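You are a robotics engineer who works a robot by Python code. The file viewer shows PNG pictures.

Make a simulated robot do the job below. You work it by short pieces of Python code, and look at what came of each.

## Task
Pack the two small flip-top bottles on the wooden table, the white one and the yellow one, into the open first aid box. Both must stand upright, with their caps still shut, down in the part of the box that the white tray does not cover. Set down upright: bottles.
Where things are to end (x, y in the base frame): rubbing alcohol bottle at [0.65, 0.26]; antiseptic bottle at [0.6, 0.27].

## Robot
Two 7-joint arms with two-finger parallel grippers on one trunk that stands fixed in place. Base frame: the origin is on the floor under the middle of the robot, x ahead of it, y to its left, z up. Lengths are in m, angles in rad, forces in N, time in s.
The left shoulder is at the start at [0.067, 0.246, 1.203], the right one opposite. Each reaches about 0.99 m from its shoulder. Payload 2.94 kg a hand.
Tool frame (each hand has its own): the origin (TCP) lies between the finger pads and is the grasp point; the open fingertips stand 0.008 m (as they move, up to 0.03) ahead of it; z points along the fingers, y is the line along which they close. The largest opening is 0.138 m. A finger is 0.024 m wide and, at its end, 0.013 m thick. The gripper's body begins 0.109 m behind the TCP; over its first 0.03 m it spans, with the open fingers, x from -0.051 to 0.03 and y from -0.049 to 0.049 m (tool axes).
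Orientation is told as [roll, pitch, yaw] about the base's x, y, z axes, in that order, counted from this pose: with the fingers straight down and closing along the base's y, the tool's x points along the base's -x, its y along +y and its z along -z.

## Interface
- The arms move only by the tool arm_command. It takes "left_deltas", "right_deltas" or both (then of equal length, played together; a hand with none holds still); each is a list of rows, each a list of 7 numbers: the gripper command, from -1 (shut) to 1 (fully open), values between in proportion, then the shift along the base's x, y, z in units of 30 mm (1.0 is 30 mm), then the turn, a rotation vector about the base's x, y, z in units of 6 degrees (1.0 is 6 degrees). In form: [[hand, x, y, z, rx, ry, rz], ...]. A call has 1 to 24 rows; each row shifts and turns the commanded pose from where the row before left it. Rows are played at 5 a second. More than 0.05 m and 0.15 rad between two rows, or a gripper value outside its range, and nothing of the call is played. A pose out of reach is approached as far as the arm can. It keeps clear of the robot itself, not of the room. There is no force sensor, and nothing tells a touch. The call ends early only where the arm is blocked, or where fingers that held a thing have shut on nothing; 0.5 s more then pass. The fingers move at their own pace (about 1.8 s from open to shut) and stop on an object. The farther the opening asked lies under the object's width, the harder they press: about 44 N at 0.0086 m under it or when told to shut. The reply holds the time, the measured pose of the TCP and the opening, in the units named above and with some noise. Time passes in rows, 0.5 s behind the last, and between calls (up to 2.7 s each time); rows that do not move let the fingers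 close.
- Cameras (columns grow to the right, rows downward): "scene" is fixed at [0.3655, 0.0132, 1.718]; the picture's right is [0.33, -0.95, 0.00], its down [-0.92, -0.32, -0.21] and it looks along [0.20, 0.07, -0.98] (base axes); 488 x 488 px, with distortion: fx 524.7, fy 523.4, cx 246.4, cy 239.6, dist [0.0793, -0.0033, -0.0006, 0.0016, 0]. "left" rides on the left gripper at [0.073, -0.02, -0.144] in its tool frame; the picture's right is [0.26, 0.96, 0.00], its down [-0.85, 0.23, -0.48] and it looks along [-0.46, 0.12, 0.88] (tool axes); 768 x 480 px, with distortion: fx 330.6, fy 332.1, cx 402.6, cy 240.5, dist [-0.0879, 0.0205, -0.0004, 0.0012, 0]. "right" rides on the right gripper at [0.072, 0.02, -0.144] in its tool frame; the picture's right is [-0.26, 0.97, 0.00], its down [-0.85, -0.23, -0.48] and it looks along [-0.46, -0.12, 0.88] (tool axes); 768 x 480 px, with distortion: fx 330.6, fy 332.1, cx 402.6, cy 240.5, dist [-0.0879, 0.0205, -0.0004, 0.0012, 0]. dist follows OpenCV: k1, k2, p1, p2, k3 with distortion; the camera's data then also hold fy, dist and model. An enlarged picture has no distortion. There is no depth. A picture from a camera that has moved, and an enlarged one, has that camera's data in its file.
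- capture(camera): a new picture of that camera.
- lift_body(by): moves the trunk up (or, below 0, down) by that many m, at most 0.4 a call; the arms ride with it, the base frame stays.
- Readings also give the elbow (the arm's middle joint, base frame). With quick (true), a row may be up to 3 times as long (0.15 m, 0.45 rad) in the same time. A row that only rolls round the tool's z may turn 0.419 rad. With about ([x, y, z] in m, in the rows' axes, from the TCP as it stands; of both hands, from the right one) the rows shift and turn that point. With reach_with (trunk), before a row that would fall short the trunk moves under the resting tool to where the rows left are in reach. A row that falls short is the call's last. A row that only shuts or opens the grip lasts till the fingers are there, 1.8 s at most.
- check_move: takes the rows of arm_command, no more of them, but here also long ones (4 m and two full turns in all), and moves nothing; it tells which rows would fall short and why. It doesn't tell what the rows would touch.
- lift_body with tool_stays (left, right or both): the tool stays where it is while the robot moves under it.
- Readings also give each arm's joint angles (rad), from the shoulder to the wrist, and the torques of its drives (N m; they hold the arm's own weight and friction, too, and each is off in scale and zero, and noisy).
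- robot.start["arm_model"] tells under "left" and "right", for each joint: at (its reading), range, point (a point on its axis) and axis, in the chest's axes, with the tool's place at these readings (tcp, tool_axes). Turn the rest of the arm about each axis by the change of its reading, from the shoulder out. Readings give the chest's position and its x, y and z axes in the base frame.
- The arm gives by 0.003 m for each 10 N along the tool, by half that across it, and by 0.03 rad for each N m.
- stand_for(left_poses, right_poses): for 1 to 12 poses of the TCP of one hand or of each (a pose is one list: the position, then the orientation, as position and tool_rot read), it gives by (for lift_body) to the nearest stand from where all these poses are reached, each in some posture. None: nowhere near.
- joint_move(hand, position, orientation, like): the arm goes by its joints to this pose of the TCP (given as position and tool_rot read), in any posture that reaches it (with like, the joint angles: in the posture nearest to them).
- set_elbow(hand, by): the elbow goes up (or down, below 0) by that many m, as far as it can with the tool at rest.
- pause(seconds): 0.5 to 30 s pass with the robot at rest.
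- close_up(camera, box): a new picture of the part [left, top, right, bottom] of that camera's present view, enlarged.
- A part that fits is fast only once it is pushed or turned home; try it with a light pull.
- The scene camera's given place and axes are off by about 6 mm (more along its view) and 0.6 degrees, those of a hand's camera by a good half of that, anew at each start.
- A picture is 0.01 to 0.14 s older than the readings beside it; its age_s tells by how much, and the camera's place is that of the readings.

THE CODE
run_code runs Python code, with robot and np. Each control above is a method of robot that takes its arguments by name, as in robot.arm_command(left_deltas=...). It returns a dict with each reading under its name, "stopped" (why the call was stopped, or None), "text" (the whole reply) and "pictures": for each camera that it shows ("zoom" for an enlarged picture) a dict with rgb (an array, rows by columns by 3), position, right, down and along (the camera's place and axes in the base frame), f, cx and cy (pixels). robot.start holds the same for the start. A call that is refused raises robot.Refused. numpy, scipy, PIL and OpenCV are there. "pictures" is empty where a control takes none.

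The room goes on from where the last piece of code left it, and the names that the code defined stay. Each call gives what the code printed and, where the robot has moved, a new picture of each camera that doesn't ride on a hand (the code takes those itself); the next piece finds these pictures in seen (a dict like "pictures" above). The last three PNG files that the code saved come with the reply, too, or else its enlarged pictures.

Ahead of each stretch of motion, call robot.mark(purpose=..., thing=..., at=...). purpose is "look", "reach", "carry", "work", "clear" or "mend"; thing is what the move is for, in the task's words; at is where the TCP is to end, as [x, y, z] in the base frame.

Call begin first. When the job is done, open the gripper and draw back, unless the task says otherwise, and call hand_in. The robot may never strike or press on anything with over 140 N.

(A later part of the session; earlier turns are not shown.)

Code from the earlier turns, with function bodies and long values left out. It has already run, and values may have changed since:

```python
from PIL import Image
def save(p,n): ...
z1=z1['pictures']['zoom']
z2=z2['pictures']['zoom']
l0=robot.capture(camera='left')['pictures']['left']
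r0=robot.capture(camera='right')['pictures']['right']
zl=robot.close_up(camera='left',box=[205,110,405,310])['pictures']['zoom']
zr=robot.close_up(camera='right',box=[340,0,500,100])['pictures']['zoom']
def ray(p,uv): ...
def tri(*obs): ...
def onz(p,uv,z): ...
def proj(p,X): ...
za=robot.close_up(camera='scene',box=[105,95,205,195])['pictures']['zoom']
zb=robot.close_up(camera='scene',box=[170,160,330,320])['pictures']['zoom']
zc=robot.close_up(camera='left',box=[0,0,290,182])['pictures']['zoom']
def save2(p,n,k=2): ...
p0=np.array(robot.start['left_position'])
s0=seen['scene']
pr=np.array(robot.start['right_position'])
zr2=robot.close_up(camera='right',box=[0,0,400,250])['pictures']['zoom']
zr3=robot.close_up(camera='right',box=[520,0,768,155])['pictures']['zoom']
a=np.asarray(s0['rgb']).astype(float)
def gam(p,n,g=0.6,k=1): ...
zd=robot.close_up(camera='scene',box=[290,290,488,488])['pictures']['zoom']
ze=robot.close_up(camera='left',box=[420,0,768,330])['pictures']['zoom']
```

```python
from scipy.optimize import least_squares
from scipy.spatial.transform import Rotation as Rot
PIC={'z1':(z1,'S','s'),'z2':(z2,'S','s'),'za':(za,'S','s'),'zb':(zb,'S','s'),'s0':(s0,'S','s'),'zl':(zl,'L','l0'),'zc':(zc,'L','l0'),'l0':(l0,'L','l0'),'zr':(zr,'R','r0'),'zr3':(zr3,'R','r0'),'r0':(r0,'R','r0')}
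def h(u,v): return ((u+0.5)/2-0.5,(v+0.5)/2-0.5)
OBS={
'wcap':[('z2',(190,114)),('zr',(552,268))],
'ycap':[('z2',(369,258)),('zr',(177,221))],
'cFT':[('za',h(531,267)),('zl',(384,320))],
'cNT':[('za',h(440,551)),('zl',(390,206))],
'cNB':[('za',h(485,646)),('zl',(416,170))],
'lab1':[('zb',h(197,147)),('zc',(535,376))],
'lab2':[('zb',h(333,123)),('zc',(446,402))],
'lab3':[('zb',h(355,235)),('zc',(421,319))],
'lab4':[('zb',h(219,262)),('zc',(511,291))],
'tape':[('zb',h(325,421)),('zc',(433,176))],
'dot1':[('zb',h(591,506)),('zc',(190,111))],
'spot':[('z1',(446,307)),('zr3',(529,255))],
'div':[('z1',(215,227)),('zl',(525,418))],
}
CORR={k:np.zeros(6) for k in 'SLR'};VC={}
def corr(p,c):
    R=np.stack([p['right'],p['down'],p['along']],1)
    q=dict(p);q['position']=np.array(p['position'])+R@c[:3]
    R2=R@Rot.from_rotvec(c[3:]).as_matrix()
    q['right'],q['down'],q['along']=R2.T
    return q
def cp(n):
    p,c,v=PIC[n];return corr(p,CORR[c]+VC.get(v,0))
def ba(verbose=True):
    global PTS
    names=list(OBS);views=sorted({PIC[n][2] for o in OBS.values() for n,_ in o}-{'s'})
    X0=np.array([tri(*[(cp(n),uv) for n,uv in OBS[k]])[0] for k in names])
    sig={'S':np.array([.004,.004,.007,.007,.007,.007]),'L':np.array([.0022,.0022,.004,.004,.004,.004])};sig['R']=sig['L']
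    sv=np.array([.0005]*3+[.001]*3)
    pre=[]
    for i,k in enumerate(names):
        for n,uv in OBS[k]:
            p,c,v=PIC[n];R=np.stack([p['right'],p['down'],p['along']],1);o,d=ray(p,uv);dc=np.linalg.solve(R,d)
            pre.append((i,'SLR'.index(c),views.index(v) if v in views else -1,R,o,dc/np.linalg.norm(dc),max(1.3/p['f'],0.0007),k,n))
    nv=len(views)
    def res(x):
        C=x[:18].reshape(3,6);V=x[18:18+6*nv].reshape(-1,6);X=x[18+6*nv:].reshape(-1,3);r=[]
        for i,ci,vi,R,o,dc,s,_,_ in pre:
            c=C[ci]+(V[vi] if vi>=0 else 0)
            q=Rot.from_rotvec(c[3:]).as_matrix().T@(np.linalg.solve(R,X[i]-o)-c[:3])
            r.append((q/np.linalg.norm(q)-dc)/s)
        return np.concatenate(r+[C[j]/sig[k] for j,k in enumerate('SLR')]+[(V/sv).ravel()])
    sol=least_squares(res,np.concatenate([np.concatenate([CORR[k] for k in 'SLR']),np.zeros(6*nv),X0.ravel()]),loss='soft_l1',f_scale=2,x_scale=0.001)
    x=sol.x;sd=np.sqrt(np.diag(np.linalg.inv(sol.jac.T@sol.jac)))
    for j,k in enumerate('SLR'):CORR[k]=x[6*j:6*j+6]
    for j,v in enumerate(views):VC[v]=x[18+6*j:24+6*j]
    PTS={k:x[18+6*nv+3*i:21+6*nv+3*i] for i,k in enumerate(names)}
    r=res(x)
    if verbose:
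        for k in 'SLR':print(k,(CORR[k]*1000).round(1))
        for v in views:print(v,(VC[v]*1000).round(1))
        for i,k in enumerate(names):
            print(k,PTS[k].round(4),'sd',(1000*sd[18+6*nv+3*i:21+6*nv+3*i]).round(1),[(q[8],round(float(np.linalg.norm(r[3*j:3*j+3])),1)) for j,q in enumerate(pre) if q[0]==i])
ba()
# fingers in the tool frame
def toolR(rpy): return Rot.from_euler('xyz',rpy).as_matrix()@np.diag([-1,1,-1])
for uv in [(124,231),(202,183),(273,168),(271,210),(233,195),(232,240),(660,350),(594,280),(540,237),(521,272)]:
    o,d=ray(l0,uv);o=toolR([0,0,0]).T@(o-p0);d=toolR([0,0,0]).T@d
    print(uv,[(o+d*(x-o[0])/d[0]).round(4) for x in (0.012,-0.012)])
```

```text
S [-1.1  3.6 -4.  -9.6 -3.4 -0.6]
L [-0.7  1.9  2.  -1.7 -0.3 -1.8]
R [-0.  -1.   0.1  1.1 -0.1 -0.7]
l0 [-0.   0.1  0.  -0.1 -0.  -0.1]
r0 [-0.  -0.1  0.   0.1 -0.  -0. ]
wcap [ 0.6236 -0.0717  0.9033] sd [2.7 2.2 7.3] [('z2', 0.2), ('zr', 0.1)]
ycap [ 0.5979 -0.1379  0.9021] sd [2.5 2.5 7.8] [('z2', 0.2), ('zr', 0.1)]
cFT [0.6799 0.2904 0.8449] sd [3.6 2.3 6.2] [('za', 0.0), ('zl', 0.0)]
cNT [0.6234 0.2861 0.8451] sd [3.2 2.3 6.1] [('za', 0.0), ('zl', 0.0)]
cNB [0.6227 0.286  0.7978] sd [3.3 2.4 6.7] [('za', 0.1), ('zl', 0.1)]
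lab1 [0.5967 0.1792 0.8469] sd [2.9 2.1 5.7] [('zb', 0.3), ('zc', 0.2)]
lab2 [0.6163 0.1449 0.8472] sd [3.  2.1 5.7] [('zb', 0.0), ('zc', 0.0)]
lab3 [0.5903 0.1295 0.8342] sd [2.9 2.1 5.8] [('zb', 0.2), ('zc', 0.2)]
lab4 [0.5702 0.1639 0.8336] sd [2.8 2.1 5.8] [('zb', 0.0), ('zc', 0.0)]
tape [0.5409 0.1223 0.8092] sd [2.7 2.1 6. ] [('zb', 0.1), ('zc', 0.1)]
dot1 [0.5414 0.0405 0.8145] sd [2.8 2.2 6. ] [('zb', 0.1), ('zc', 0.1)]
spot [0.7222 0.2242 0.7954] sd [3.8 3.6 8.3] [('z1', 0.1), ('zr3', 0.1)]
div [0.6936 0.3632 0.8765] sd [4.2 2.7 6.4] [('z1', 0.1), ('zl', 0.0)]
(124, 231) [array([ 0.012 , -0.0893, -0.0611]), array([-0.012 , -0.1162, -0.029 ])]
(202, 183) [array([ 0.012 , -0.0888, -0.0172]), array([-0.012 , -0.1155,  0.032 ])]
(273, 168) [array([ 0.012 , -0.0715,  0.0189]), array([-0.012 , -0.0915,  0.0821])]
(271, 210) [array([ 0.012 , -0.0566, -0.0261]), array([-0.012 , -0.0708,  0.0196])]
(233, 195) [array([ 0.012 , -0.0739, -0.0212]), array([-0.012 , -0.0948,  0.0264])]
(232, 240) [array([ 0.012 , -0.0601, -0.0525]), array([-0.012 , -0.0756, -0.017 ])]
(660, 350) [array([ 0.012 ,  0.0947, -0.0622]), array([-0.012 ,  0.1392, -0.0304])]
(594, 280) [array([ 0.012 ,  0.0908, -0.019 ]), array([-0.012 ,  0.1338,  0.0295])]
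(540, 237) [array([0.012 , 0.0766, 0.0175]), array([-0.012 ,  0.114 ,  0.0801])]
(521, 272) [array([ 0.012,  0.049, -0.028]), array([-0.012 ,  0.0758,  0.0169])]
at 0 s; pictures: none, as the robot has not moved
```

```python
AM=robot.start['arm_model']
def fk(side,q,st):
    m=AM[side];R=np.eye(3);t=np.zeros(3);P=[];A=[]
    for i in range(7):
        p=np.array(m['point'][i]);a=np.array(m['axis'][i]);a=a/np.linalg.norm(a)
        P.append(R@p+t);A.append(R@a)
        Ri=Rot.from_rotvec(a*(q[i]-m['at'][i])).as_matrix()
        t=t+R@(p-Ri@p);R=R@Ri
    C=np.array(st['chest axes']).T;c=np.array(st['chest position'])
    return C@(R@np.array(m['tcp'])+t)+c, C@R@np.array(m['tool_axes']).T, np.array(P)@C.T+c, np.array(A)@C.T
st=robot.start
qr=np.array(st['right_joint angles']);ql=np.array(st['left_joint angles'])
print(fk('right',qr,st)[:3])
def jac(side,q,st):
    p,R,P,A=fk(side,q,st);return p,R,P,np.vstack([np.cross(A,p-P).T,A.T])
def ik(side,q,pt,Rt,st,n=30):
    q=q.copy()
    for _ in range(n):
        p,R,P,J=jac(side,q,st)
        e=np.r_[pt-p,Rot.from_matrix(Rt@R.T).as_rotvec()]
        if np.linalg.norm(e)<1e-4:break
        q+=0.5*J.T@np.linalg.solve(J@J.T+1e-5*np.eye(6),e)
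    return q
def raise_el(side,q,by,st):
    p,R,P,J=jac(side,q,st);zt=P[3,2]+by
    for _ in range(400):
        _,_,P,J=jac(side,q,st)
        if abs(P[3,2]-zt)<0.002:break
        n=np.linalg.svd(J)[2][-1]
        s=np.sign(fk(side,q+1e-3*n,st)[2][3,2]-P[3,2])*np.sign(zt-P[3,2])
        q=ik(side,q+0.01*s*n,p,R,st)
    return q
def GR(yaw,lean): return toolR([0,-np.radians(lean),np.radians(yaw)])
print(GR(80,20)[:,2])
def sim(side,q,ways,st):
    for pt,Rt in ways:
        p,R,_,_=fk(side,q,st);rv=Rot.from_matrix(Rt@R.T).as_rotvec();ymin=9
        for s in np.linspace(0,1,21)[1:]:
            q=ik(side,q,p+(np.array(pt)-p)*s,Rot.from_rotvec(rv*s).as_matrix()@R,st);ymin=min(ymin,fk(side,q,st)[2][3,1])
        print(np.round(pt,3),'q',q.round(2),'el',fk(side,q,st)[2][3].round(3),round(ymin,3))
    return q
W=[([0.62,-0.09,0.98],GR(82,20)),([0.624,-0.079,0.912],GR(82,20)),([0.624,-0.079,1.03],GR(82,20)),([0.65,0.253,1.03],GR(82,20)),([0.65,0.253,0.915],GR(82,20)),([0.65,0.24,0.99],GR(82,20)),([0.595,-0.15,0.98],GR(70,14)),([0.596,-0.143,0.912],GR(70,14)),([0.596,-0.143,1.03],GR(70,14)),([0.595,0.268,1.03],GR(25,14)),([0.595,0.268,0.915],GR(25,14))]
for by in (0,0.09,0.13):
    q=raise_el('right',qr,by,st);print('by',by,q.round(2),fk('right',q,st)[2][3].round(3));sim('right',q,W,st)
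```

```text
(array([ 0.69268358, -0.13972006,  1.07597422]), array([[-1.00007009e+00,  8.48040266e-04,  1.87804169e-04],
       [ 8.31429653e-04,  9.99999444e-01, -6.90489579e-04],
       [-1.88306758e-04, -7.53278839e-04, -1.00007018e+00]]), array([[ 0.04711789, -0.17550388,  1.19486641],
       [ 0.07026597, -0.24360523,  1.2120831 ],
       [ 0.17510794, -0.28336342,  1.20627944],
       [ 0.43074354, -0.34929895,  1.2054333 ],
       [ 0.51547053, -0.28140361,  1.2434326 ],
       [ 0.69256342, -0.13951685,  1.33301731],
       [ 0.69263352, -0.13956039,  1.2779548 ]]))
[ 0.05939117  0.33682409 -0.93969262]
by 0 [ 1.48  0.65 -0.82  1.37  1.43 -1.96  0.97] [ 0.431 -0.349  1.205]
[ 0.62 -0.09  0.98] q [ 1.14  0.79 -0.74  1.83  1.47 -1.6  -0.28] el [ 0.38  -0.432  1.112] -0.432
[ 0.624 -0.079  0.912] q [ 1.06  0.74 -0.81  1.79  1.36 -1.51 -0.32] el [ 0.373 -0.423  1.078] -0.432
[ 0.624 -0.079  1.03 ] q [ 1.22  0.78 -0.71  1.8   1.53 -1.66 -0.25] el [ 0.395 -0.419  1.138] -0.424
[0.65  0.253 1.03 ] q [ 1.65  0.04 -0.91  0.96  1.37 -1.48 -0.24] el [ 0.422 -0.112  1.199] -0.407
[0.65  0.253 0.915] q [ 1.49 -0.01 -1.01  0.95  1.29 -1.34 -0.27] el [ 0.415 -0.114  1.136] -0.116
[0.65 0.24 0.99] q [ 1.57  0.06 -0.95  1.04  1.34 -1.45 -0.22] el [ 0.426 -0.131  1.17 ] -0.131
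[ 0.595 -0.15   0.98 ] q [ 1.1   0.92 -0.74  1.97  1.46 -1.65 -0.05] el [ 0.355 -0.473  1.124] -0.473
[ 0.596 -0.143  0.912] q [ 1.01  0.88 -0.81  1.95  1.34 -1.56 -0.08] el [ 0.347 -0.469  1.09 ] -0.473
[ 0.596 -0.143  1.03 ] q [ 1.19  0.92 -0.7   1.95  1.53 -1.71 -0.02] el [ 0.368 -0.465  1.15 ] -0.469
[0.595 0.268 1.03 ] q [ 1.68 -0.04 -1.01  1.14  1.19 -1.65  1.  ] el [ 0.411 -0.084  1.199] -0.452
[0.595 0.268 0.915] q [ 1.52 -0.07 -1.15  1.14  1.08 -1.51  1.02] el [ 0.404 -0.089  1.136] -0.089
by 0.09 [ 1.72  0.79 -1.28  1.38  1.76 -1.67  0.96] [ 0.417 -0.366  1.294]
[ 0.62 -0.09  0.98] q [ 1.41  0.97 -1.15  1.84  1.68 -1.27 -0.28] el [ 0.381 -0.455  1.214] -0.455
[ 0.624 -0.079  0.912] q [ 1.33  0.91 -1.21  1.81  1.58 -1.19 -0.29] el [ 0.386 -0.444  1.178] -0.455
[ 0.624 -0.079  1.03 ] q [ 1.49  0.96 -1.11  1.81  1.75 -1.34 -0.27] el [ 0.387 -0.444  1.237] -0.446
[0.65  0.253 1.03 ] q [ 1.78  0.11 -1.18  0.97  1.66 -1.32 -0.23] el [ 0.426 -0.123  1.244] -0.432
[0.65  0.253 0.915] q [ 1.63  0.06 -1.28  0.96  1.57 -1.18 -0.24] el [ 0.425 -0.122  1.181] -0.125
[0.65 0.24 0.99] q [ 1.71  0.15 -1.22  1.05  1.63 -1.27 -0.2 ] el [ 0.432 -0.141  1.222] -0.141
[ 0.595 -0.15   0.98 ] q [ 1.44  1.11 -1.21  1.98  1.65 -1.3  -0.04] el [ 0.352 -0.491  1.238] -0.491
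[ 0.596 -0.143  0.912] q [ 1.35  1.05 -1.28  1.97  1.52 -1.21 -0.03] el [ 0.358 -0.485  1.203] -0.49
[ 0.596 -0.143  1.03 ] q [ 1.51  1.11 -1.17  1.96  1.73 -1.37 -0.04] el [ 0.355 -0.484  1.261] -0.486
[0.595 0.268 1.03 ] q [ 1.88  0.06 -1.31  1.17  1.52 -1.42  1.06] el [ 0.412 -0.094  1.27 ] -0.472
[0.595 0.268 0.915] q [ 1.73  0.01 -1.44  1.17  1.41 -1.29  1.1 ] el [ 0.415 -0.093  1.207] -0.095
by 0.13 [ 1.85  0.8  -1.5   1.37  1.9  -1.54  0.93] [ 0.408 -0.358  1.334]
[ 0.62 -0.09  0.98] q [ 1.56  1.01 -1.35  1.84  1.78 -1.14 -0.31] el [ 0.38  -0.452  1.258] -0.452
[ 0.624 -0.079  0.912] q [ 1.48  0.94 -1.41  1.81  1.67 -1.05 -0.3 ] el [ 0.39  -0.44   1.223] -0.451
[ 0.624 -0.079  1.03 ] q [ 1.63  1.   -1.31  1.8   1.85 -1.21 -0.3 ] el [ 0.382 -0.442  1.281] -0.443
[0.65  0.253 1.03 ] q [ 1.84  0.13 -1.31  0.97  1.8  -1.25 -0.24] el [ 0.423 -0.122  1.266] -0.43
[0.65  0.253 0.915] q [ 1.69  0.08 -1.4   0.96  1.71 -1.11 -0.25] el [ 0.425 -0.12   1.203] -0.124
[0.65 0.24 0.99] q [ 1.78  0.17 -1.35  1.05  1.76 -1.19 -0.22] el [ 0.431 -0.14   1.246] -0.14
[ 0.595 -0.15   0.98 ] q [ 1.61  1.14 -1.45  1.98  1.73 -1.15 -0.06] el [ 0.35  -0.484  1.285] -0.484
[ 0.596 -0.143  0.912] q [ 1.53  1.08 -1.51  1.97  1.6  -1.06 -0.03] el [ 0.362 -0.477  1.252] -0.483
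[ 0.596 -0.143  1.03 ] q [ 1.69  1.14 -1.4   1.96  1.81 -1.23 -0.07] el [ 0.348 -0.478  1.307] -0.479
[0.595 0.268 1.03 ] q [ 1.98  0.08 -1.46  1.17  1.69 -1.3   1.06] el [ 0.404 -0.09   1.304] -0.466
[0.595 0.268 0.915] q [ 1.84  0.02 -1.59  1.17  1.57 -1.16  1.11] el [ 0.411 -0.085  1.242] -0.09
at 0 s; pictures: none, as the robot has not moved
```

```python
for by in (0.19,0.22,0.24):
    q=raise_el('right',qr,by,st);print('by',by,q.round(2),fk('right',q,st)[2][3].round(3));sim('right',q,W,st)
print('left')
for P,yaw,lean in [([0.47,0.50,1.03],-25,0),([0.44,0.48,1.05],-30,5),([0.46,0.52,1.05],-40,10),([0.5,0.54,1.03],-50,10)]:
    sim('left',ql,[(P,GR(yaw,lean))],st)
    R=GR(yaw,lean)@toolR([0,0,0]).T
    c=dict(l0);c['position']=np.array(P)+R@(l0['position']-p0)
    for k in ('right','down','along'):c[k]=R@l0[k]
    print(c['position'].round(3),proj(c,[[0.65,0.26,0.8],[0.65,0.26,0.9],[0.6,0.27,0.8],[0.6,0.27,0.9]]).round())
```

```text
by 0.19 [ 2.07  0.76 -1.87  1.34  2.17 -1.34  0.82] [ 0.393 -0.326  1.394]
[ 0.62 -0.09  0.98] q [ 1.81  1.01 -1.68  1.83  1.95 -0.94 -0.38] el [ 0.377 -0.43   1.326] -0.43
[ 0.624 -0.079  0.912] q [ 1.73  0.93 -1.74  1.8   1.86 -0.83 -0.35] el [ 0.395 -0.416  1.293] -0.43
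[ 0.624 -0.079  1.03 ] q [ 1.87  1.   -1.63  1.79  2.03 -1.02 -0.38] el [ 0.373 -0.423  1.347] -0.423
[0.65  0.253 1.03 ] q [ 1.95  0.14 -1.51  0.94  2.03 -1.14 -0.29] el [ 0.414 -0.113  1.299] -0.411
[0.65  0.253 0.915] q [ 1.81  0.08 -1.61  0.94  1.96 -0.99 -0.29] el [ 0.421 -0.108  1.237] -0.114
[0.65 0.24 0.99] q [ 1.9   0.17 -1.56  1.03  2.   -1.07 -0.27] el [ 0.423 -0.129  1.284] -0.129
[ 0.595 -0.15   0.98 ] q [ 1.93  1.11 -1.85  1.98  1.89 -0.92 -0.12] el [ 0.347 -0.453  1.36 ] -0.453
[ 0.596 -0.143  0.912] q [ 1.83  1.04 -1.91  1.97  1.76 -0.81 -0.06] el [ 0.368 -0.442  1.33 ] -0.453
[ 0.596 -0.143  1.03 ] q [ 1.99  1.12 -1.8   1.95  1.98 -1.01 -0.15] el [ 0.338 -0.451  1.38 ] -0.451
[0.595 0.268 1.03 ] q [ 2.17  0.06 -1.73  1.15  2.01 -1.1   0.99] el [ 0.375 -0.068  1.357] -0.437
[0.595 0.268 0.915] q [ 2.04 -0.03 -1.86  1.15  1.91 -0.95  1.06] el [ 0.387 -0.054  1.299] -0.067
by 0.22 [ 2.19  0.69 -2.1   1.31  2.37 -1.24  0.72] [ 0.383 -0.292  1.424]
[ 0.62 -0.09  0.98] q [ 1.96  0.97 -1.88  1.82  2.09 -0.82 -0.45] el [ 0.374 -0.408  1.365] -0.408
[ 0.624 -0.079  0.912] q [ 1.87  0.89 -1.93  1.79  2.01 -0.71 -0.42] el [ 0.396 -0.39   1.332] -0.407
[ 0.624 -0.079  1.03 ] q [ 2.01  0.97 -1.83  1.78  2.16 -0.91 -0.46] el [ 0.368 -0.403  1.383] -0.403
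[0.65  0.253 1.03 ] q [ 2.01  0.13 -1.63  0.92  2.18 -1.09 -0.34] el [ 0.406 -0.104  1.317] -0.391
[0.65  0.253 0.915] q [ 1.87  0.06 -1.73  0.92  2.12 -0.93 -0.34] el [ 0.415 -0.097  1.255] -0.104
[0.65 0.24 0.99] q [ 1.97  0.15 -1.68  1.01  2.16 -1.   -0.32] el [ 0.415 -0.118  1.304] -0.118
[ 0.595 -0.15   0.98 ] q [ 2.11  1.04 -2.09  1.96  2.04 -0.77 -0.21] el [ 0.344 -0.42   1.405] -0.42
[ 0.596 -0.143  0.912] q [ 2.02  0.96 -2.15  1.95  1.92 -0.63 -0.13] el [ 0.371 -0.403  1.377] -0.419
[ 0.596 -0.143  1.03 ] q [ 2.17  1.06 -2.03  1.93  2.12 -0.87 -0.23] el [ 0.331 -0.421  1.423] -0.421
[0.595 0.268 1.03 ] q [ 2.3   0.01 -1.91  1.11  2.27 -1.    0.89] el [ 0.348 -0.043  1.382] -0.406
[0.595 0.268 0.915] q [ 2.17 -0.09 -2.03  1.12  2.19 -0.83  0.96] el [ 0.36  -0.025  1.323] -0.042
by 0.24 [ 2.29  0.59 -2.32  1.26  2.59 -1.17  0.59] [ 0.374 -0.253  1.444]
[ 0.62 -0.09  0.98] q [ 2.08  0.91 -2.05  1.79  2.26 -0.72 -0.56] el [ 0.371 -0.379  1.398] -0.379
[ 0.624 -0.079  0.912] q [ 1.99  0.82 -2.1   1.76  2.2  -0.6  -0.54] el [ 0.396 -0.359  1.365] -0.379
[ 0.624 -0.079  1.03 ] q [ 2.14  0.92 -2.    1.75  2.31 -0.83 -0.56] el [ 0.362 -0.377  1.415] -0.377
[0.65  0.253 1.03 ] q [ 2.07  0.11 -1.75  0.9   2.34 -1.05 -0.4 ] el [ 0.397 -0.092  1.331] -0.365
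[0.65  0.253 0.915] q [ 1.93  0.03 -1.84  0.9   2.28 -0.89 -0.4 ] el [ 0.408 -0.084  1.269] -0.092
[0.65 0.24 0.99] q [ 2.03  0.13 -1.8   0.98  2.33 -0.96 -0.39] el [ 0.406 -0.104  1.32 ] -0.104
[ 0.595 -0.15   0.98 ] q [ 2.25  0.93 -2.28  1.93  2.24 -0.65 -0.34] el [ 0.342 -0.379  1.442] -0.379
[ 0.596 -0.143  0.912] q [ 2.16  0.84 -2.34  1.92  2.16 -0.49 -0.29] el [ 0.372 -0.354  1.414] -0.377
[ 0.596 -0.143  1.03 ] q [ 2.31  0.97 -2.23  1.91  2.3  -0.76 -0.36] el [ 0.325 -0.384  1.459] -0.384
[0.595 0.268 1.03 ] q [ 2.4  -0.07 -2.09  1.06  2.55 -0.93  0.75] el [ 0.319 -0.015  1.393] -0.366
[0.595 0.268 0.915] q [ 2.27 -0.18 -2.19  1.06  2.5  -0.76  0.81] el [0.332 0.005 1.333] -0.014
left
[0.47 0.5  1.03] q [ 0.8   1.77 -0.61  2.05  1.81 -1.55  0.14] el [0.127 0.606 1.286] 0.569
[0.395 0.513 1.174] [[260. 297.]
 [230. 349.]
 [253. 267.]
 [219. 316.]]
[0.44 0.48 1.05] q [ 0.75  1.97 -0.59  2.18  1.94 -1.35  0.04] el [0.079 0.595 1.34 ] 0.57
[0.355 0.506 1.187] [[306. 290.]
 [286. 340.]
 [298. 264.]
 [276. 312.]]
[0.46 0.52 1.05] q [ 0.69  2.   -0.61  2.04  2.01 -1.25 -0.32] el [0.073 0.592 1.348] 0.571
[0.372 0.568 1.179] [[315. 279.]
 [298. 329.]
 [302. 256.]
 [281. 305.]]
[0.5  0.54 1.03] q [ 0.69  1.81 -0.56  1.87  1.91 -1.38 -0.52] el [0.114 0.607 1.293] 0.57
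[0.422 0.602 1.159] [[319. 289.]
 [302. 342.]
 [301. 267.]
 [280. 319.]]
at 0 s; pictures: none, as the robot has not moved
```

```python
for Q,lean in [([0.68,-0.235,1.2],0),([0.68,-0.235,1.2],8),([0.67,-0.23,1.24],10),([0.68,-0.22,1.24],12)]:
    sim('right',qr,[(Q,GR(0,lean))],st)
WL=[([0.585,0.20,1.01],GR(-45,6)),([0.622,-0.05,0.98],GR(-85,15)),([0.624,-0.067,0.912],GR(-85,15)),([0.624,-0.067,1.03],GR(-85,15)),([0.65,0.265,1.03],GR(-88,15)),([0.65,0.265,0.915],GR(-88,15)),([0.64,0.26,1.0],GR(-88,15)),([0.598,-0.12,0.98],GR(-100,15)),([0.598,-0.133,0.912],GR(-100,15)),([0.598,-0.12,1.03],GR(-100,15)),([0.595,0.275,1.03],GR(-40,15)),([0.595,0.275,0.915],GR(-40,15))]
sim('left',ql,WL,st)
from scipy.interpolate import PchipInterpolator
# state = x,y,z,yaw,lean,opening
CMD={'left':np.r_[p0,0,0,0.138],'right':np.r_[pr,0,0,0.138]}
def rows_for(side,ways,n,start=None,ramp=0.3):
    S=np.array([CMD[side] if start is None else start]+[list(w) for w in ways],float)
    d=np.maximum(np.linalg.norm(np.diff(S[:,:3],axis=0),axis=1),1e-3);u=np.r_[0,np.cumsum(d)]/d.sum()
    t=(np.arange(n)+0.5)/n;v=np.minimum(1,np.minimum(t,1-t)/ramp);v=np.sin(v*np.pi/2);s=np.r_[0,np.cumsum(v)]/v.sum()
    X=PchipInterpolator(u,S,axis=0)(np.clip(s,0,1));rows=[]
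    for a,b in zip(X[:-1],X[1:]):
        rv=Rot.from_matrix(GR(b[3],b[4])@GR(a[3],a[4]).T).as_rotvec()
        rows.append([float(np.clip(b[5]/0.069-1,-1,1))]+list(map(float,(b[:3]-a[:3])/0.03))+list(map(float,rv/np.radians(6))))
    return rows
RP=[0.675,-0.23,1.23,0,10,0.138]
for tgt in ([[0.598,-0.133,1.03,-100,15,0.06]],[[0.598,-0.12,1.0,-100,15,0.06],[0.598,-0.133,0.912,-100,15,0.06]],[[0.624,-0.05,1.0,-85,15,0.06],[0.624,-0.067,0.912,-85,15,0.06]]):
    print(robot.check_move(left_deltas=rows_for('left',tgt,22),right_deltas=rows_for('right',[RP],8)+[[1,0,0,0,0,0,0]]*14)['text'])
```

```text
[ 0.68  -0.235  1.2  ] q [ 1.61  0.81 -0.73  1.29  1.53 -2.13  0.84] el [ 0.412 -0.388  1.273] -0.388
[ 0.68  -0.235  1.2  ] q [ 1.55  0.87 -0.7   1.48  1.48 -2.05  0.9 ] el [ 0.401 -0.415  1.261] -0.415
[ 0.67 -0.23  1.24] q [ 1.61  0.88 -0.68  1.49  1.5  -2.09  0.92] el [ 0.4   -0.411  1.281] -0.411
[ 0.68 -0.22  1.24] q [ 1.61  0.86 -0.69  1.48  1.46 -2.06  0.92] el [ 0.403 -0.405  1.281] -0.405
[0.585 0.2   1.01 ] q [ 1.2   1.02 -0.81  2.    1.52 -1.74  0.39] el [0.35  0.49  1.172] 0.49
[ 0.622 -0.05   0.98 ] q [ 1.37  0.52 -0.95  1.63  1.43 -1.58 -0.18] el [0.433 0.314 1.145] 0.314
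[ 0.624 -0.067  0.912] q [ 1.3   0.46 -1.02  1.57  1.34 -1.49 -0.2 ] el [0.428 0.3   1.111] 0.3
[ 0.624 -0.067  1.03 ] q [ 1.46  0.49 -0.91  1.57  1.48 -1.64 -0.16] el [0.441 0.294 1.175] 0.294
[0.65  0.265 1.03 ] q [ 1.2   1.05 -0.71  1.64  1.66 -1.71 -0.71] el [0.345 0.497 1.178] 0.307
[0.65  0.265 0.915] q [ 1.04  1.   -0.78  1.64  1.53 -1.55 -0.76] el [0.332 0.499 1.124] 0.497
[0.64 0.26 1.  ] q [ 1.14  1.05 -0.72  1.69  1.64 -1.66 -0.69] el [0.337 0.503 1.162] 0.499
[ 0.598 -0.12   0.98 ] q [ 1.43  0.37 -0.97  1.51  1.46 -1.6  -0.38] el [0.441 0.252 1.149] 0.252
[ 0.598 -0.133  0.912] q [ 1.36  0.32 -1.04  1.46  1.38 -1.51 -0.41] el [0.433 0.242 1.115] 0.242
[ 0.598 -0.12   1.03 ] q [ 1.5   0.38 -0.92  1.5   1.52 -1.66 -0.37] el [0.444 0.248 1.178] 0.243
[0.595 0.275 1.03 ] q [ 1.04  1.21 -0.63  2.05  1.52 -1.61  0.31] el [0.289 0.547 1.173] 0.268
[0.595 0.275 0.915] q [ 0.86  1.16 -0.73  2.05  1.32 -1.45  0.28] el [0.272 0.548 1.119] 0.547
every row is in reach
every row is in reach
every row is in reach
at 0 s; pictures: scene
```

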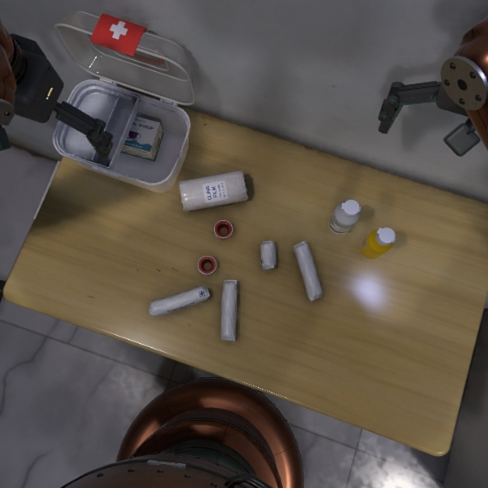

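```python
RP=[0.685,-0.225,1.15,0,0,0.07]
sim('right',qr,[(RP[:3],GR(0,0))],st)
def show(r):
    print('stopped',r['stopped'],'t',r['t'])
    for k in ('left_position','left_tool_rot','left_gripper_width','left_joint angles','left_joint torques','left_elbow','right_position','right_elbow'):print(k,r[k])
A=[0.585,0.20,1.01,-45,7,0.10]
L=rows_for('left',[A],9);Rr=rows_for('right',[RP],9)
c=robot.check_move(left_deltas=L,right_deltas=Rr);print(c['text'])
if 'every row' in c['text']:
    robot.mark(purpose='reach',thing='white rubbing alcohol bottle',at=[0.624,-0.067,0.915])
    r=robot.arm_command(left_deltas=L,right_deltas=Rr);show(r);CMD['left']=np.array(A);CMD['right']=np.array(RP)
    print(r['pictures'].keys())
    l1=robot.capture(camera='left')['pictures']['left'];r1=robot.capture(camera='right')['pictures']['right']
    save(l1,'l1.png');save(r1,'r1.png')
```

```text
[ 0.685 -0.225  1.15 ] q [ 1.53  0.8  -0.75  1.36  1.5  -2.07  0.86] el [ 0.413 -0.394  1.244] -0.394
every row is in reach
stopped None t 2.4
left_position [0.5849, 0.1995, 1.0116]
left_tool_rot [0.001, -0.118, -0.785]
left_gripper_width 0.1013
left_joint angles [1.201, 1.033, -0.801, 2.011, 1.522, -1.731, 0.394]
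left_joint torques [21.5, 10.68, 13.13, 3.93, -1.25, 0.36, -0.18]
left_elbow [0.3469, 0.4911, 1.1727]
right_position [0.6827, -0.2262, 1.1506]
right_elbow [0.3905, -0.4124, 1.3133]
dict_keys([])
at 2 s; pictures: scene, l1.png, r1.png
```

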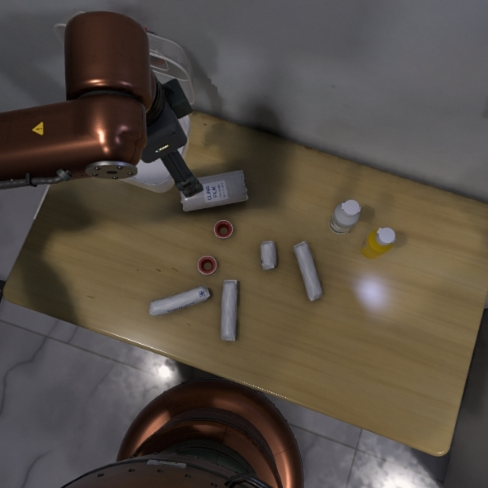

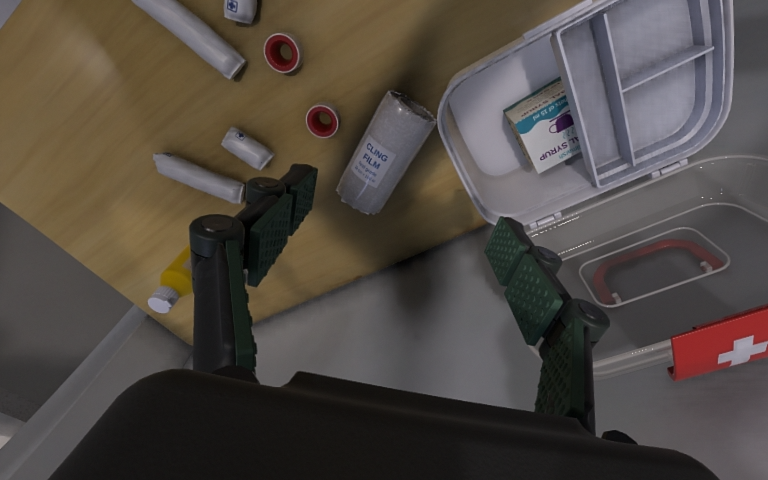

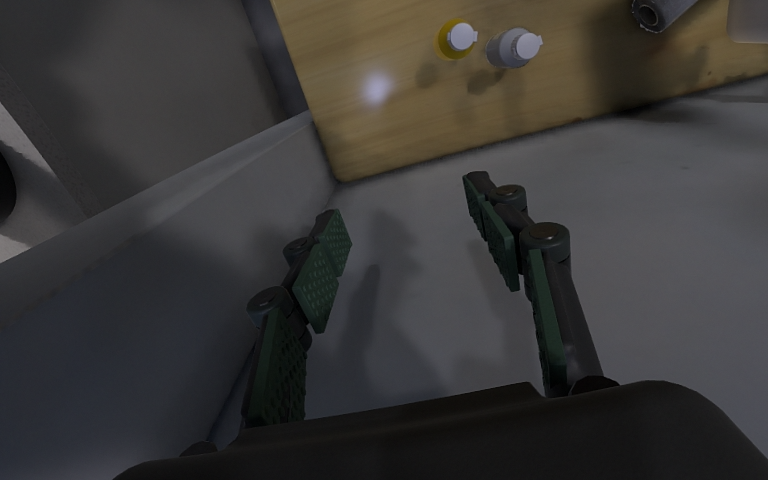

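```python
l1a=robot.close_up(camera='left',box=[420,20,680,245])['pictures']['zoom']
l1b=robot.close_up(camera='left',box=[210,20,440,220])['pictures']['zoom']
l1c=robot.close_up(camera='left',box=[130,235,230,325])['pictures']['zoom']
r1a=robot.close_up(camera='right',box=[425,5,555,85])['pictures']['zoom']
l1d=robot.close_up(camera='left',box=[500,140,768,400])['pictures']['zoom']
save2(l1a,'l1a.png');save2(l1b,'l1b.png')
Image.fromarray(np.vstack([l1c['rgb'],r1a['rgb']]).astype(np.uint8)).save('c.png')
```

```text
at 2 s; pictures: l1a.png, l1b.png, c.png
```

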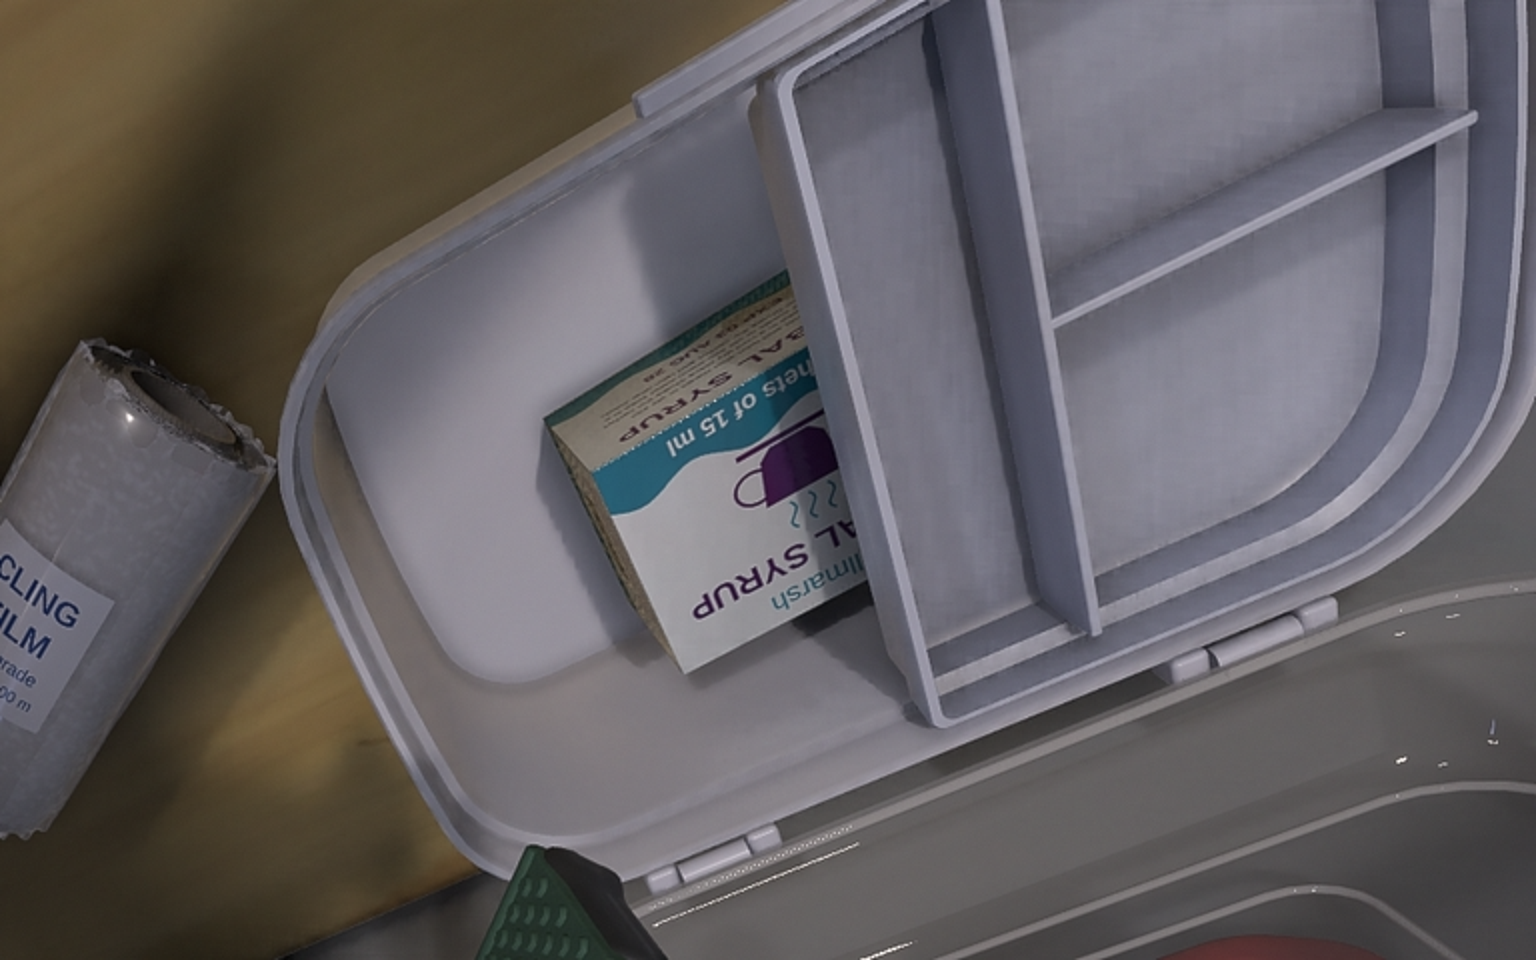

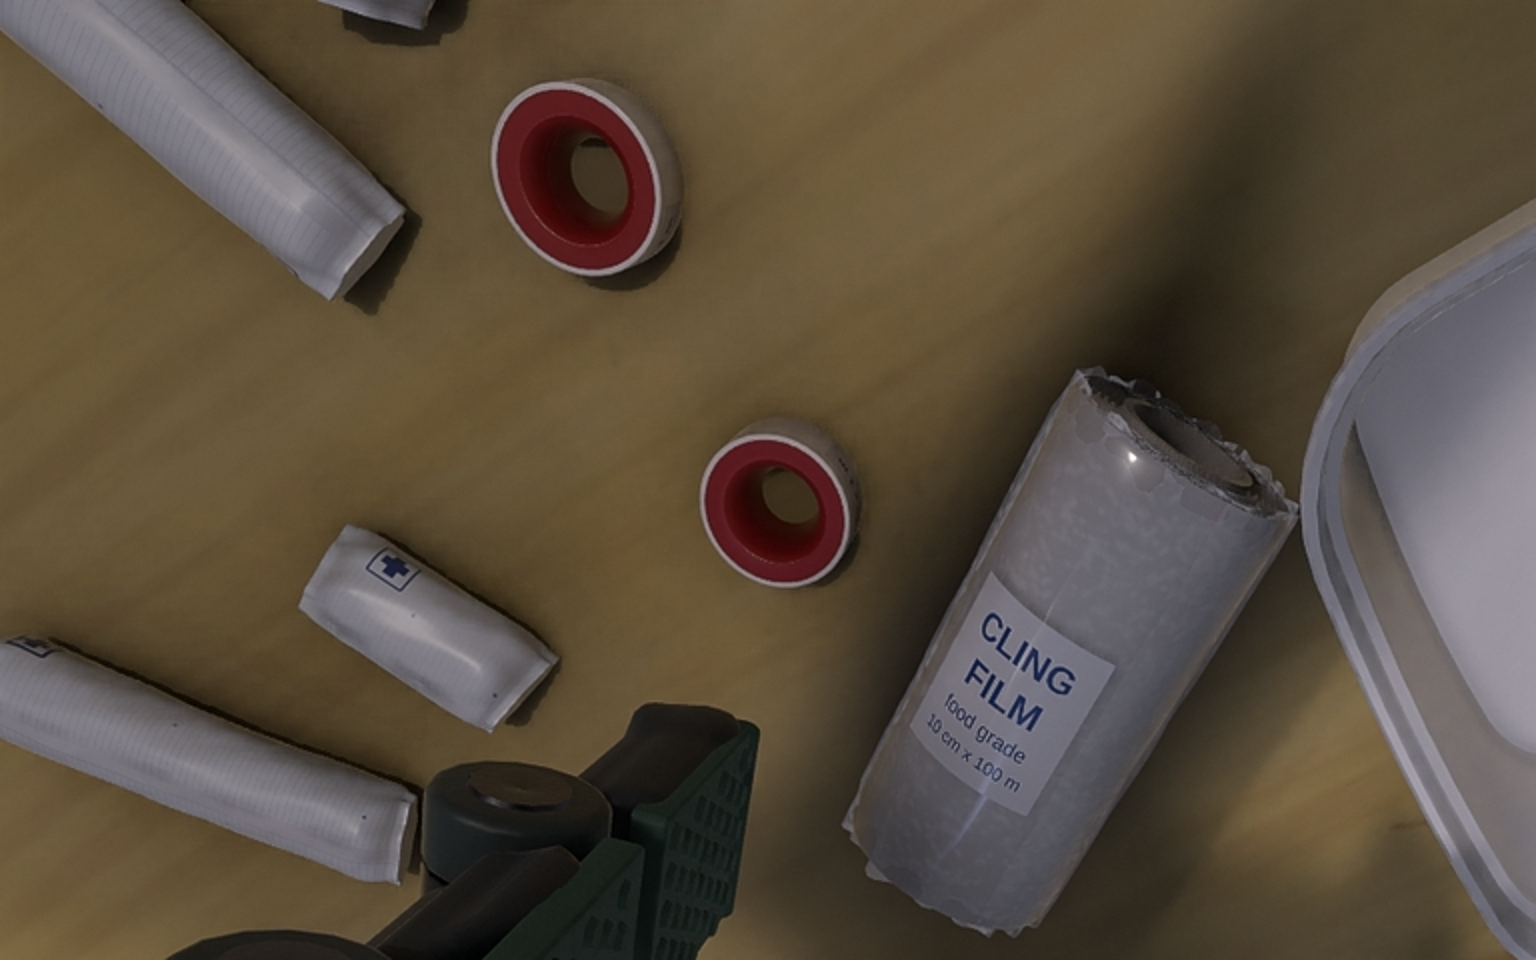

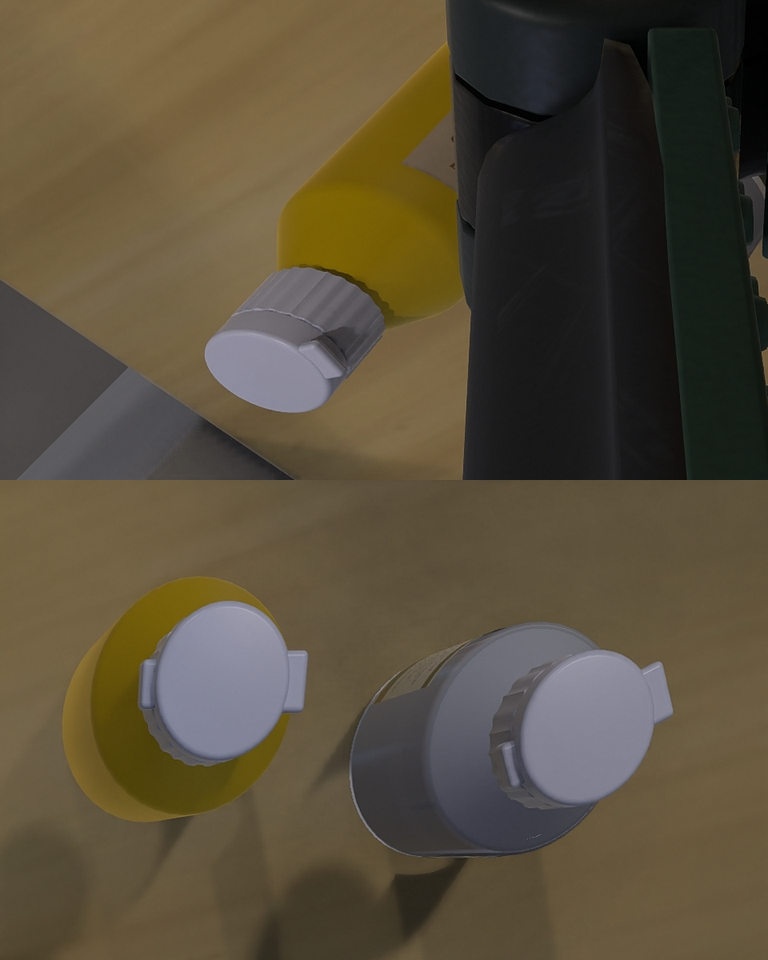

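```python
for n,p in dict(l1=l1,l1a=l1a,l1b=l1b,l1c=l1c,l1d=l1d).items():PIC[n]=(p,'L','l1')
PIC['r1a']=(r1a,'R','r1');PIC['r1']=(r1,'R','r1')
OBS['wcap'].append(('r1a',(587,728-480)))
OBS['ycap']+= [('r1a',(223,681-480)),('l1c',(269,370))]
OBS['cFT'].append(('l1a',h(686,673)));OBS['cNT'].append(('l1a',h(592,472)));OBS['cNB'].append(('l1a',h(543,419)))
OBS['div'].append(('l1a',h(1095,634)))
OBS['lab1'].append(('l1b',h(1115,666)));OBS['lab2'].append(('l1b',h(1027,816)));OBS['lab3'].append(('l1b',h(909,735)));OBS['lab4'].append(('l1b',h(992,572)))
OBS['tape'].append(('l1b',h(776,511)));OBS['dot1'].append(('l1b',h(495,695)))
OBS['tape2']=[('zb',h(227,640)),('l1b',h(577,179))]
OBS['dot2']=[('zb',h(574,584)),('l1b',h(414,615))]
OBS['dot3']=[('zb',h(772,540)),('l1b',h(364,817)),('zc',(43,111))]
OBS['divT']=[('zl',(560,289)),('l1a',h(1054,323))]
OBS['divE']=[('zl',(716,324)),('l1a',h(1476,117))]
OBS['hingeR']=[('zl',(322,408)),('l1a',h(714,861)),('za',h(617,68))]
OBS['hingeL']=[('zl',(570,461)),('l1a',h(1255,641))]
OBS['latch']=[('zl',(454,76)),('l1a',h(635,95)),('za',h(139,800))]
OBS['spot'].append(('r1',(710,73)))
OBS['cross']=[('z1',(215,55)),('l1',(743,351))]
OBS['redc']=[('z1',(253,123)),('l1',(671,337))]
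ba()
zf=PTS['cNB'][2];zrim=PTS['hingeR'][2]
c=cp('l1a')
print('floor edge',[onz(c,h(*uv),zf) for uv in [(335,410),(375,520),(420,615),(450,660),(510,685),(560,672),(610,650)]])
print('rim outer',[onz(c,h(*uv),zrim) for uv in [(600,145),(400,258),(320,335),(280,450),(298,545),(350,660),(425,795),(480,868),(1000,735)]])
print('step inner',[onz(c,h(*uv),zrim-0.012) for uv in [(600,178),(400,293),(340,360),(315,450),(330,520),(380,630),(440,750),(500,820),(700,790)]])
for n,k,pts in [('zr','wcap',[(484,280),(620,258),(560,191),(545,346)]),('zr','ycap',[(110,221),(244,221),(175,142),(180,300)])]:
    print(k,[np.linalg.norm(onz(cp(n),uv,PTS[k][2])-PTS[k]).round(4) for uv in pts])
print('tabs',onz(cp('zr'),(630,229),PTS['wcap'][2])-PTS['wcap'],onz(cp('zr'),(262,222),PTS['ycap'][2])-PTS['ycap'])
```

```text
S [-1.7  5.5 -3.8 -8.  -2.9 -2.4]
L [-0.6  1.8  0.3 -0.2 -1.  -2.5]
R [-0.1 -1.3  0.6  1.1 -0.4 -0.3]
l0 [-0.1  0.1  0.  -0.1 -0.2  0. ]
l1 [ 0.1  0.  -0.   0.1  0.1 -0.2]
r0 [ 0.  -0.1  0.   0.1  0.  -0. ]
r1 [-0.   0.1 -0.  -0.1 -0.   0. ]
wcap [ 0.6236 -0.0717  0.9019] sd [1.9 2.  3.7] [('z2', 0.3), ('zr', 0.3), ('r1a', 0.3)]
ycap [ 0.5978 -0.1379  0.9012] sd [1.9 2.2 3.2] [('z2', 0.4), ('zr', 0.3), ('r1a', 0.3), ('l1c', 0.4)]
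cFT [0.6782 0.29   0.8469] sd [2.2 1.4 4. ] [('za', 0.2), ('zl', 0.1), ('l1a', 0.2)]
cNT [0.6218 0.2857 0.847 ] sd [1.9 1.3 4. ] [('za', 0.2), ('zl', 0.1), ('l1a', 0.3)]
cNB [0.6213 0.2854 0.7998] sd [1.9 1.4 4.3] [('za', 0.1), ('zl', 0.2), ('l1a', 0.2)]
lab1 [0.5955 0.1789 0.849 ] sd [1.6 1.3 3.6] [('zb', 0.4), ('zc', 0.5), ('l1b', 0.2)]
lab2 [0.6152 0.1448 0.8494] sd [1.7 1.4 3.6] [('zb', 0.1), ('zc', 0.5), ('l1b', 0.6)]
lab3 [0.5895 0.129  0.8369] sd [1.6 1.4 3.6] [('zb', 0.6), ('zc', 1.5), ('l1b', 2.2)]
lab4 [0.5692 0.1636 0.8357] sd [1.5 1.3 3.7] [('zb', 0.1), ('zc', 0.6), ('l1b', 0.6)]
tape [0.5399 0.1222 0.8113] sd [1.4 1.4 3.7] [('zb', 0.3), ('zc', 0.6), ('l1b', 0.5)]
dot1 [0.5404 0.0404 0.8171] sd [1.5 1.7 3.6] [('zb', 0.1), ('zc', 0.4), ('l1b', 0.3)]
spot [0.7225 0.2249 0.7936] sd [3.  2.4 6.1] [('z1', 0.2), ('zr3', 0.2), ('r1', 0.2)]
div [0.6923 0.3625 0.8779] sd [2.5 1.7 4.1] [('z1', 0.4), ('zl', 0.1), ('l1a', 0.5)]
tape2 [0.47   0.127  0.8103] sd [1.3 1.4 3.9] [('zb', 0.2), ('l1b', 0.2)]
dot2 [0.5173 0.0377 0.8172] sd [1.5 1.7 3.7] [('zb', 0.1), ('l1b', 0.1)]
dot3 [ 0.5493 -0.0118  0.8165] sd [1.7 1.9 3.7] [('zb', 1.3), ('l1b', 1.1), ('zc', 6.2)]
divT [0.6241 0.3629 0.8804] sd [2.2 1.6 4.2] [('zl', 0.5), ('l1a', 0.6)]
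divE [0.6246 0.4293 0.8779] sd [2.3 2.2 4.5] [('zl', 0.5), ('l1a', 0.6)]
hingeR [0.7042 0.277  0.8857] sd [2.3 1.4 3.6] [('zl', 0.3), ('l1a', 0.1), ('za', 0.3)]
hingeL [0.7041 0.3865 0.8857] sd [3.1 1.9 4.5] [('zl', 0.2), ('l1a', 0.2)]
latch [0.5531 0.308  0.8791] sd [1.5 1.2 3.8] [('zl', 0.6), ('l1a', 1.0), ('za', 0.4)]
cross [0.7192 0.3328 1.0395] sd [2.5 1.9 3.3] [('z1', 0.4), ('l1', 0.5)]
redc [0.6903 0.2998 1.0371] sd [2.4 1.7 3.2] [('z1', 0.2), ('l1', 0.2)]
floor edge [array([0.5942, 0.2409, 0.7998]), array([0.6243, 0.2385, 0.7998]), array([0.654 , 0.2388, 0.7998]), array([0.6702, 0.241 , 0.7998]), array([0.6852, 0.2529, 0.7998]), array([0.6882, 0.2664, 0.7998]), array([0.6885, 0.2805, 0.7998])]
rim outer [array([0.5554, 0.2993, 0.8857]), array([0.5548, 0.2634, 0.8857]), array([0.5593, 0.2458, 0.8857]), array([0.574 , 0.2305, 0.8857]), array([0.5922, 0.2255, 0.8857]), array([0.6194, 0.2245, 0.8857]), array([0.6568, 0.2258, 0.8857]), array([0.6806, 0.2295, 0.8857]), array([0.7016, 0.3385, 0.8857])]
step inner [array([0.5626, 0.3001, 0.8737]), array([0.5624, 0.2618, 0.8737]), array([0.5676, 0.2471, 0.8737]), array([0.5805, 0.2358, 0.8737]), array([0.5947, 0.2325, 0.8737]), array([0.6215, 0.2319, 0.8737]), array([0.6545, 0.2323, 0.8737]), array([0.6784, 0.2377, 0.8737]), array([0.6927, 0.2808, 0.8737])]
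wcap [np.float64(0.0129), np.float64(0.0129), np.float64(0.0124), np.float64(0.0131)]
ycap [np.float64(0.0127), np.float64(0.0125), np.float64(0.0124), np.float64(0.013)]
tabs [-2.39411096e-03  1.53933842e-02  3.77410048e-05] [4.34471283e-03 1.52635245e-02 3.24522229e-05]
at 2 s; pictures: none, as the robot has not moved
```

```python
OBS['dot3']=OBS['dot3'][:2];del OBS['lab3']
def go(ways,n,ramp=0.3):
    L=rows_for('left',ways,n,ramp=ramp)
    c=robot.check_move(left_deltas=L)
    assert 'every row' in c['text'],c['text']
    r=robot.arm_command(left_deltas=L);CMD['left']=np.array(ways[-1],float);show(r);return r
robot.mark(purpose='reach',thing='white rubbing alcohol bottle',at=[0.6224,-0.063,0.913])
r=go([[0.61,0.03,1.01,-75,17,0.065],[0.6195,-0.043,0.968,-81,20,0.052]],11)
l2=robot.capture(camera='left')['pictures']['left'];save(l2,'l2.png')
l2a=robot.close_up(camera='left',box=[260,110,480,290])['pictures']['zoom'];save2(l2a,'l2a.png')
```

```text
stopped None t 5.2
left_position [0.6181, -0.0443, 0.968]
left_tool_rot [-0.006, -0.351, -1.414]
left_gripper_width 0.053
left_joint angles [1.292, 0.562, -0.915, 1.709, 1.393, -1.511, -0.11]
left_joint torques [25.06, 7.83, 13.5, 6.2, -1.22, 0.7, 0.0]
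left_elbow [0.4261, 0.3383, 1.1201]
right_position [0.6828, -0.2262, 1.1504]
right_elbow [0.3923, -0.4117, 1.3123]
at 5 s; pictures: scene, l2.png, l2a.png
```

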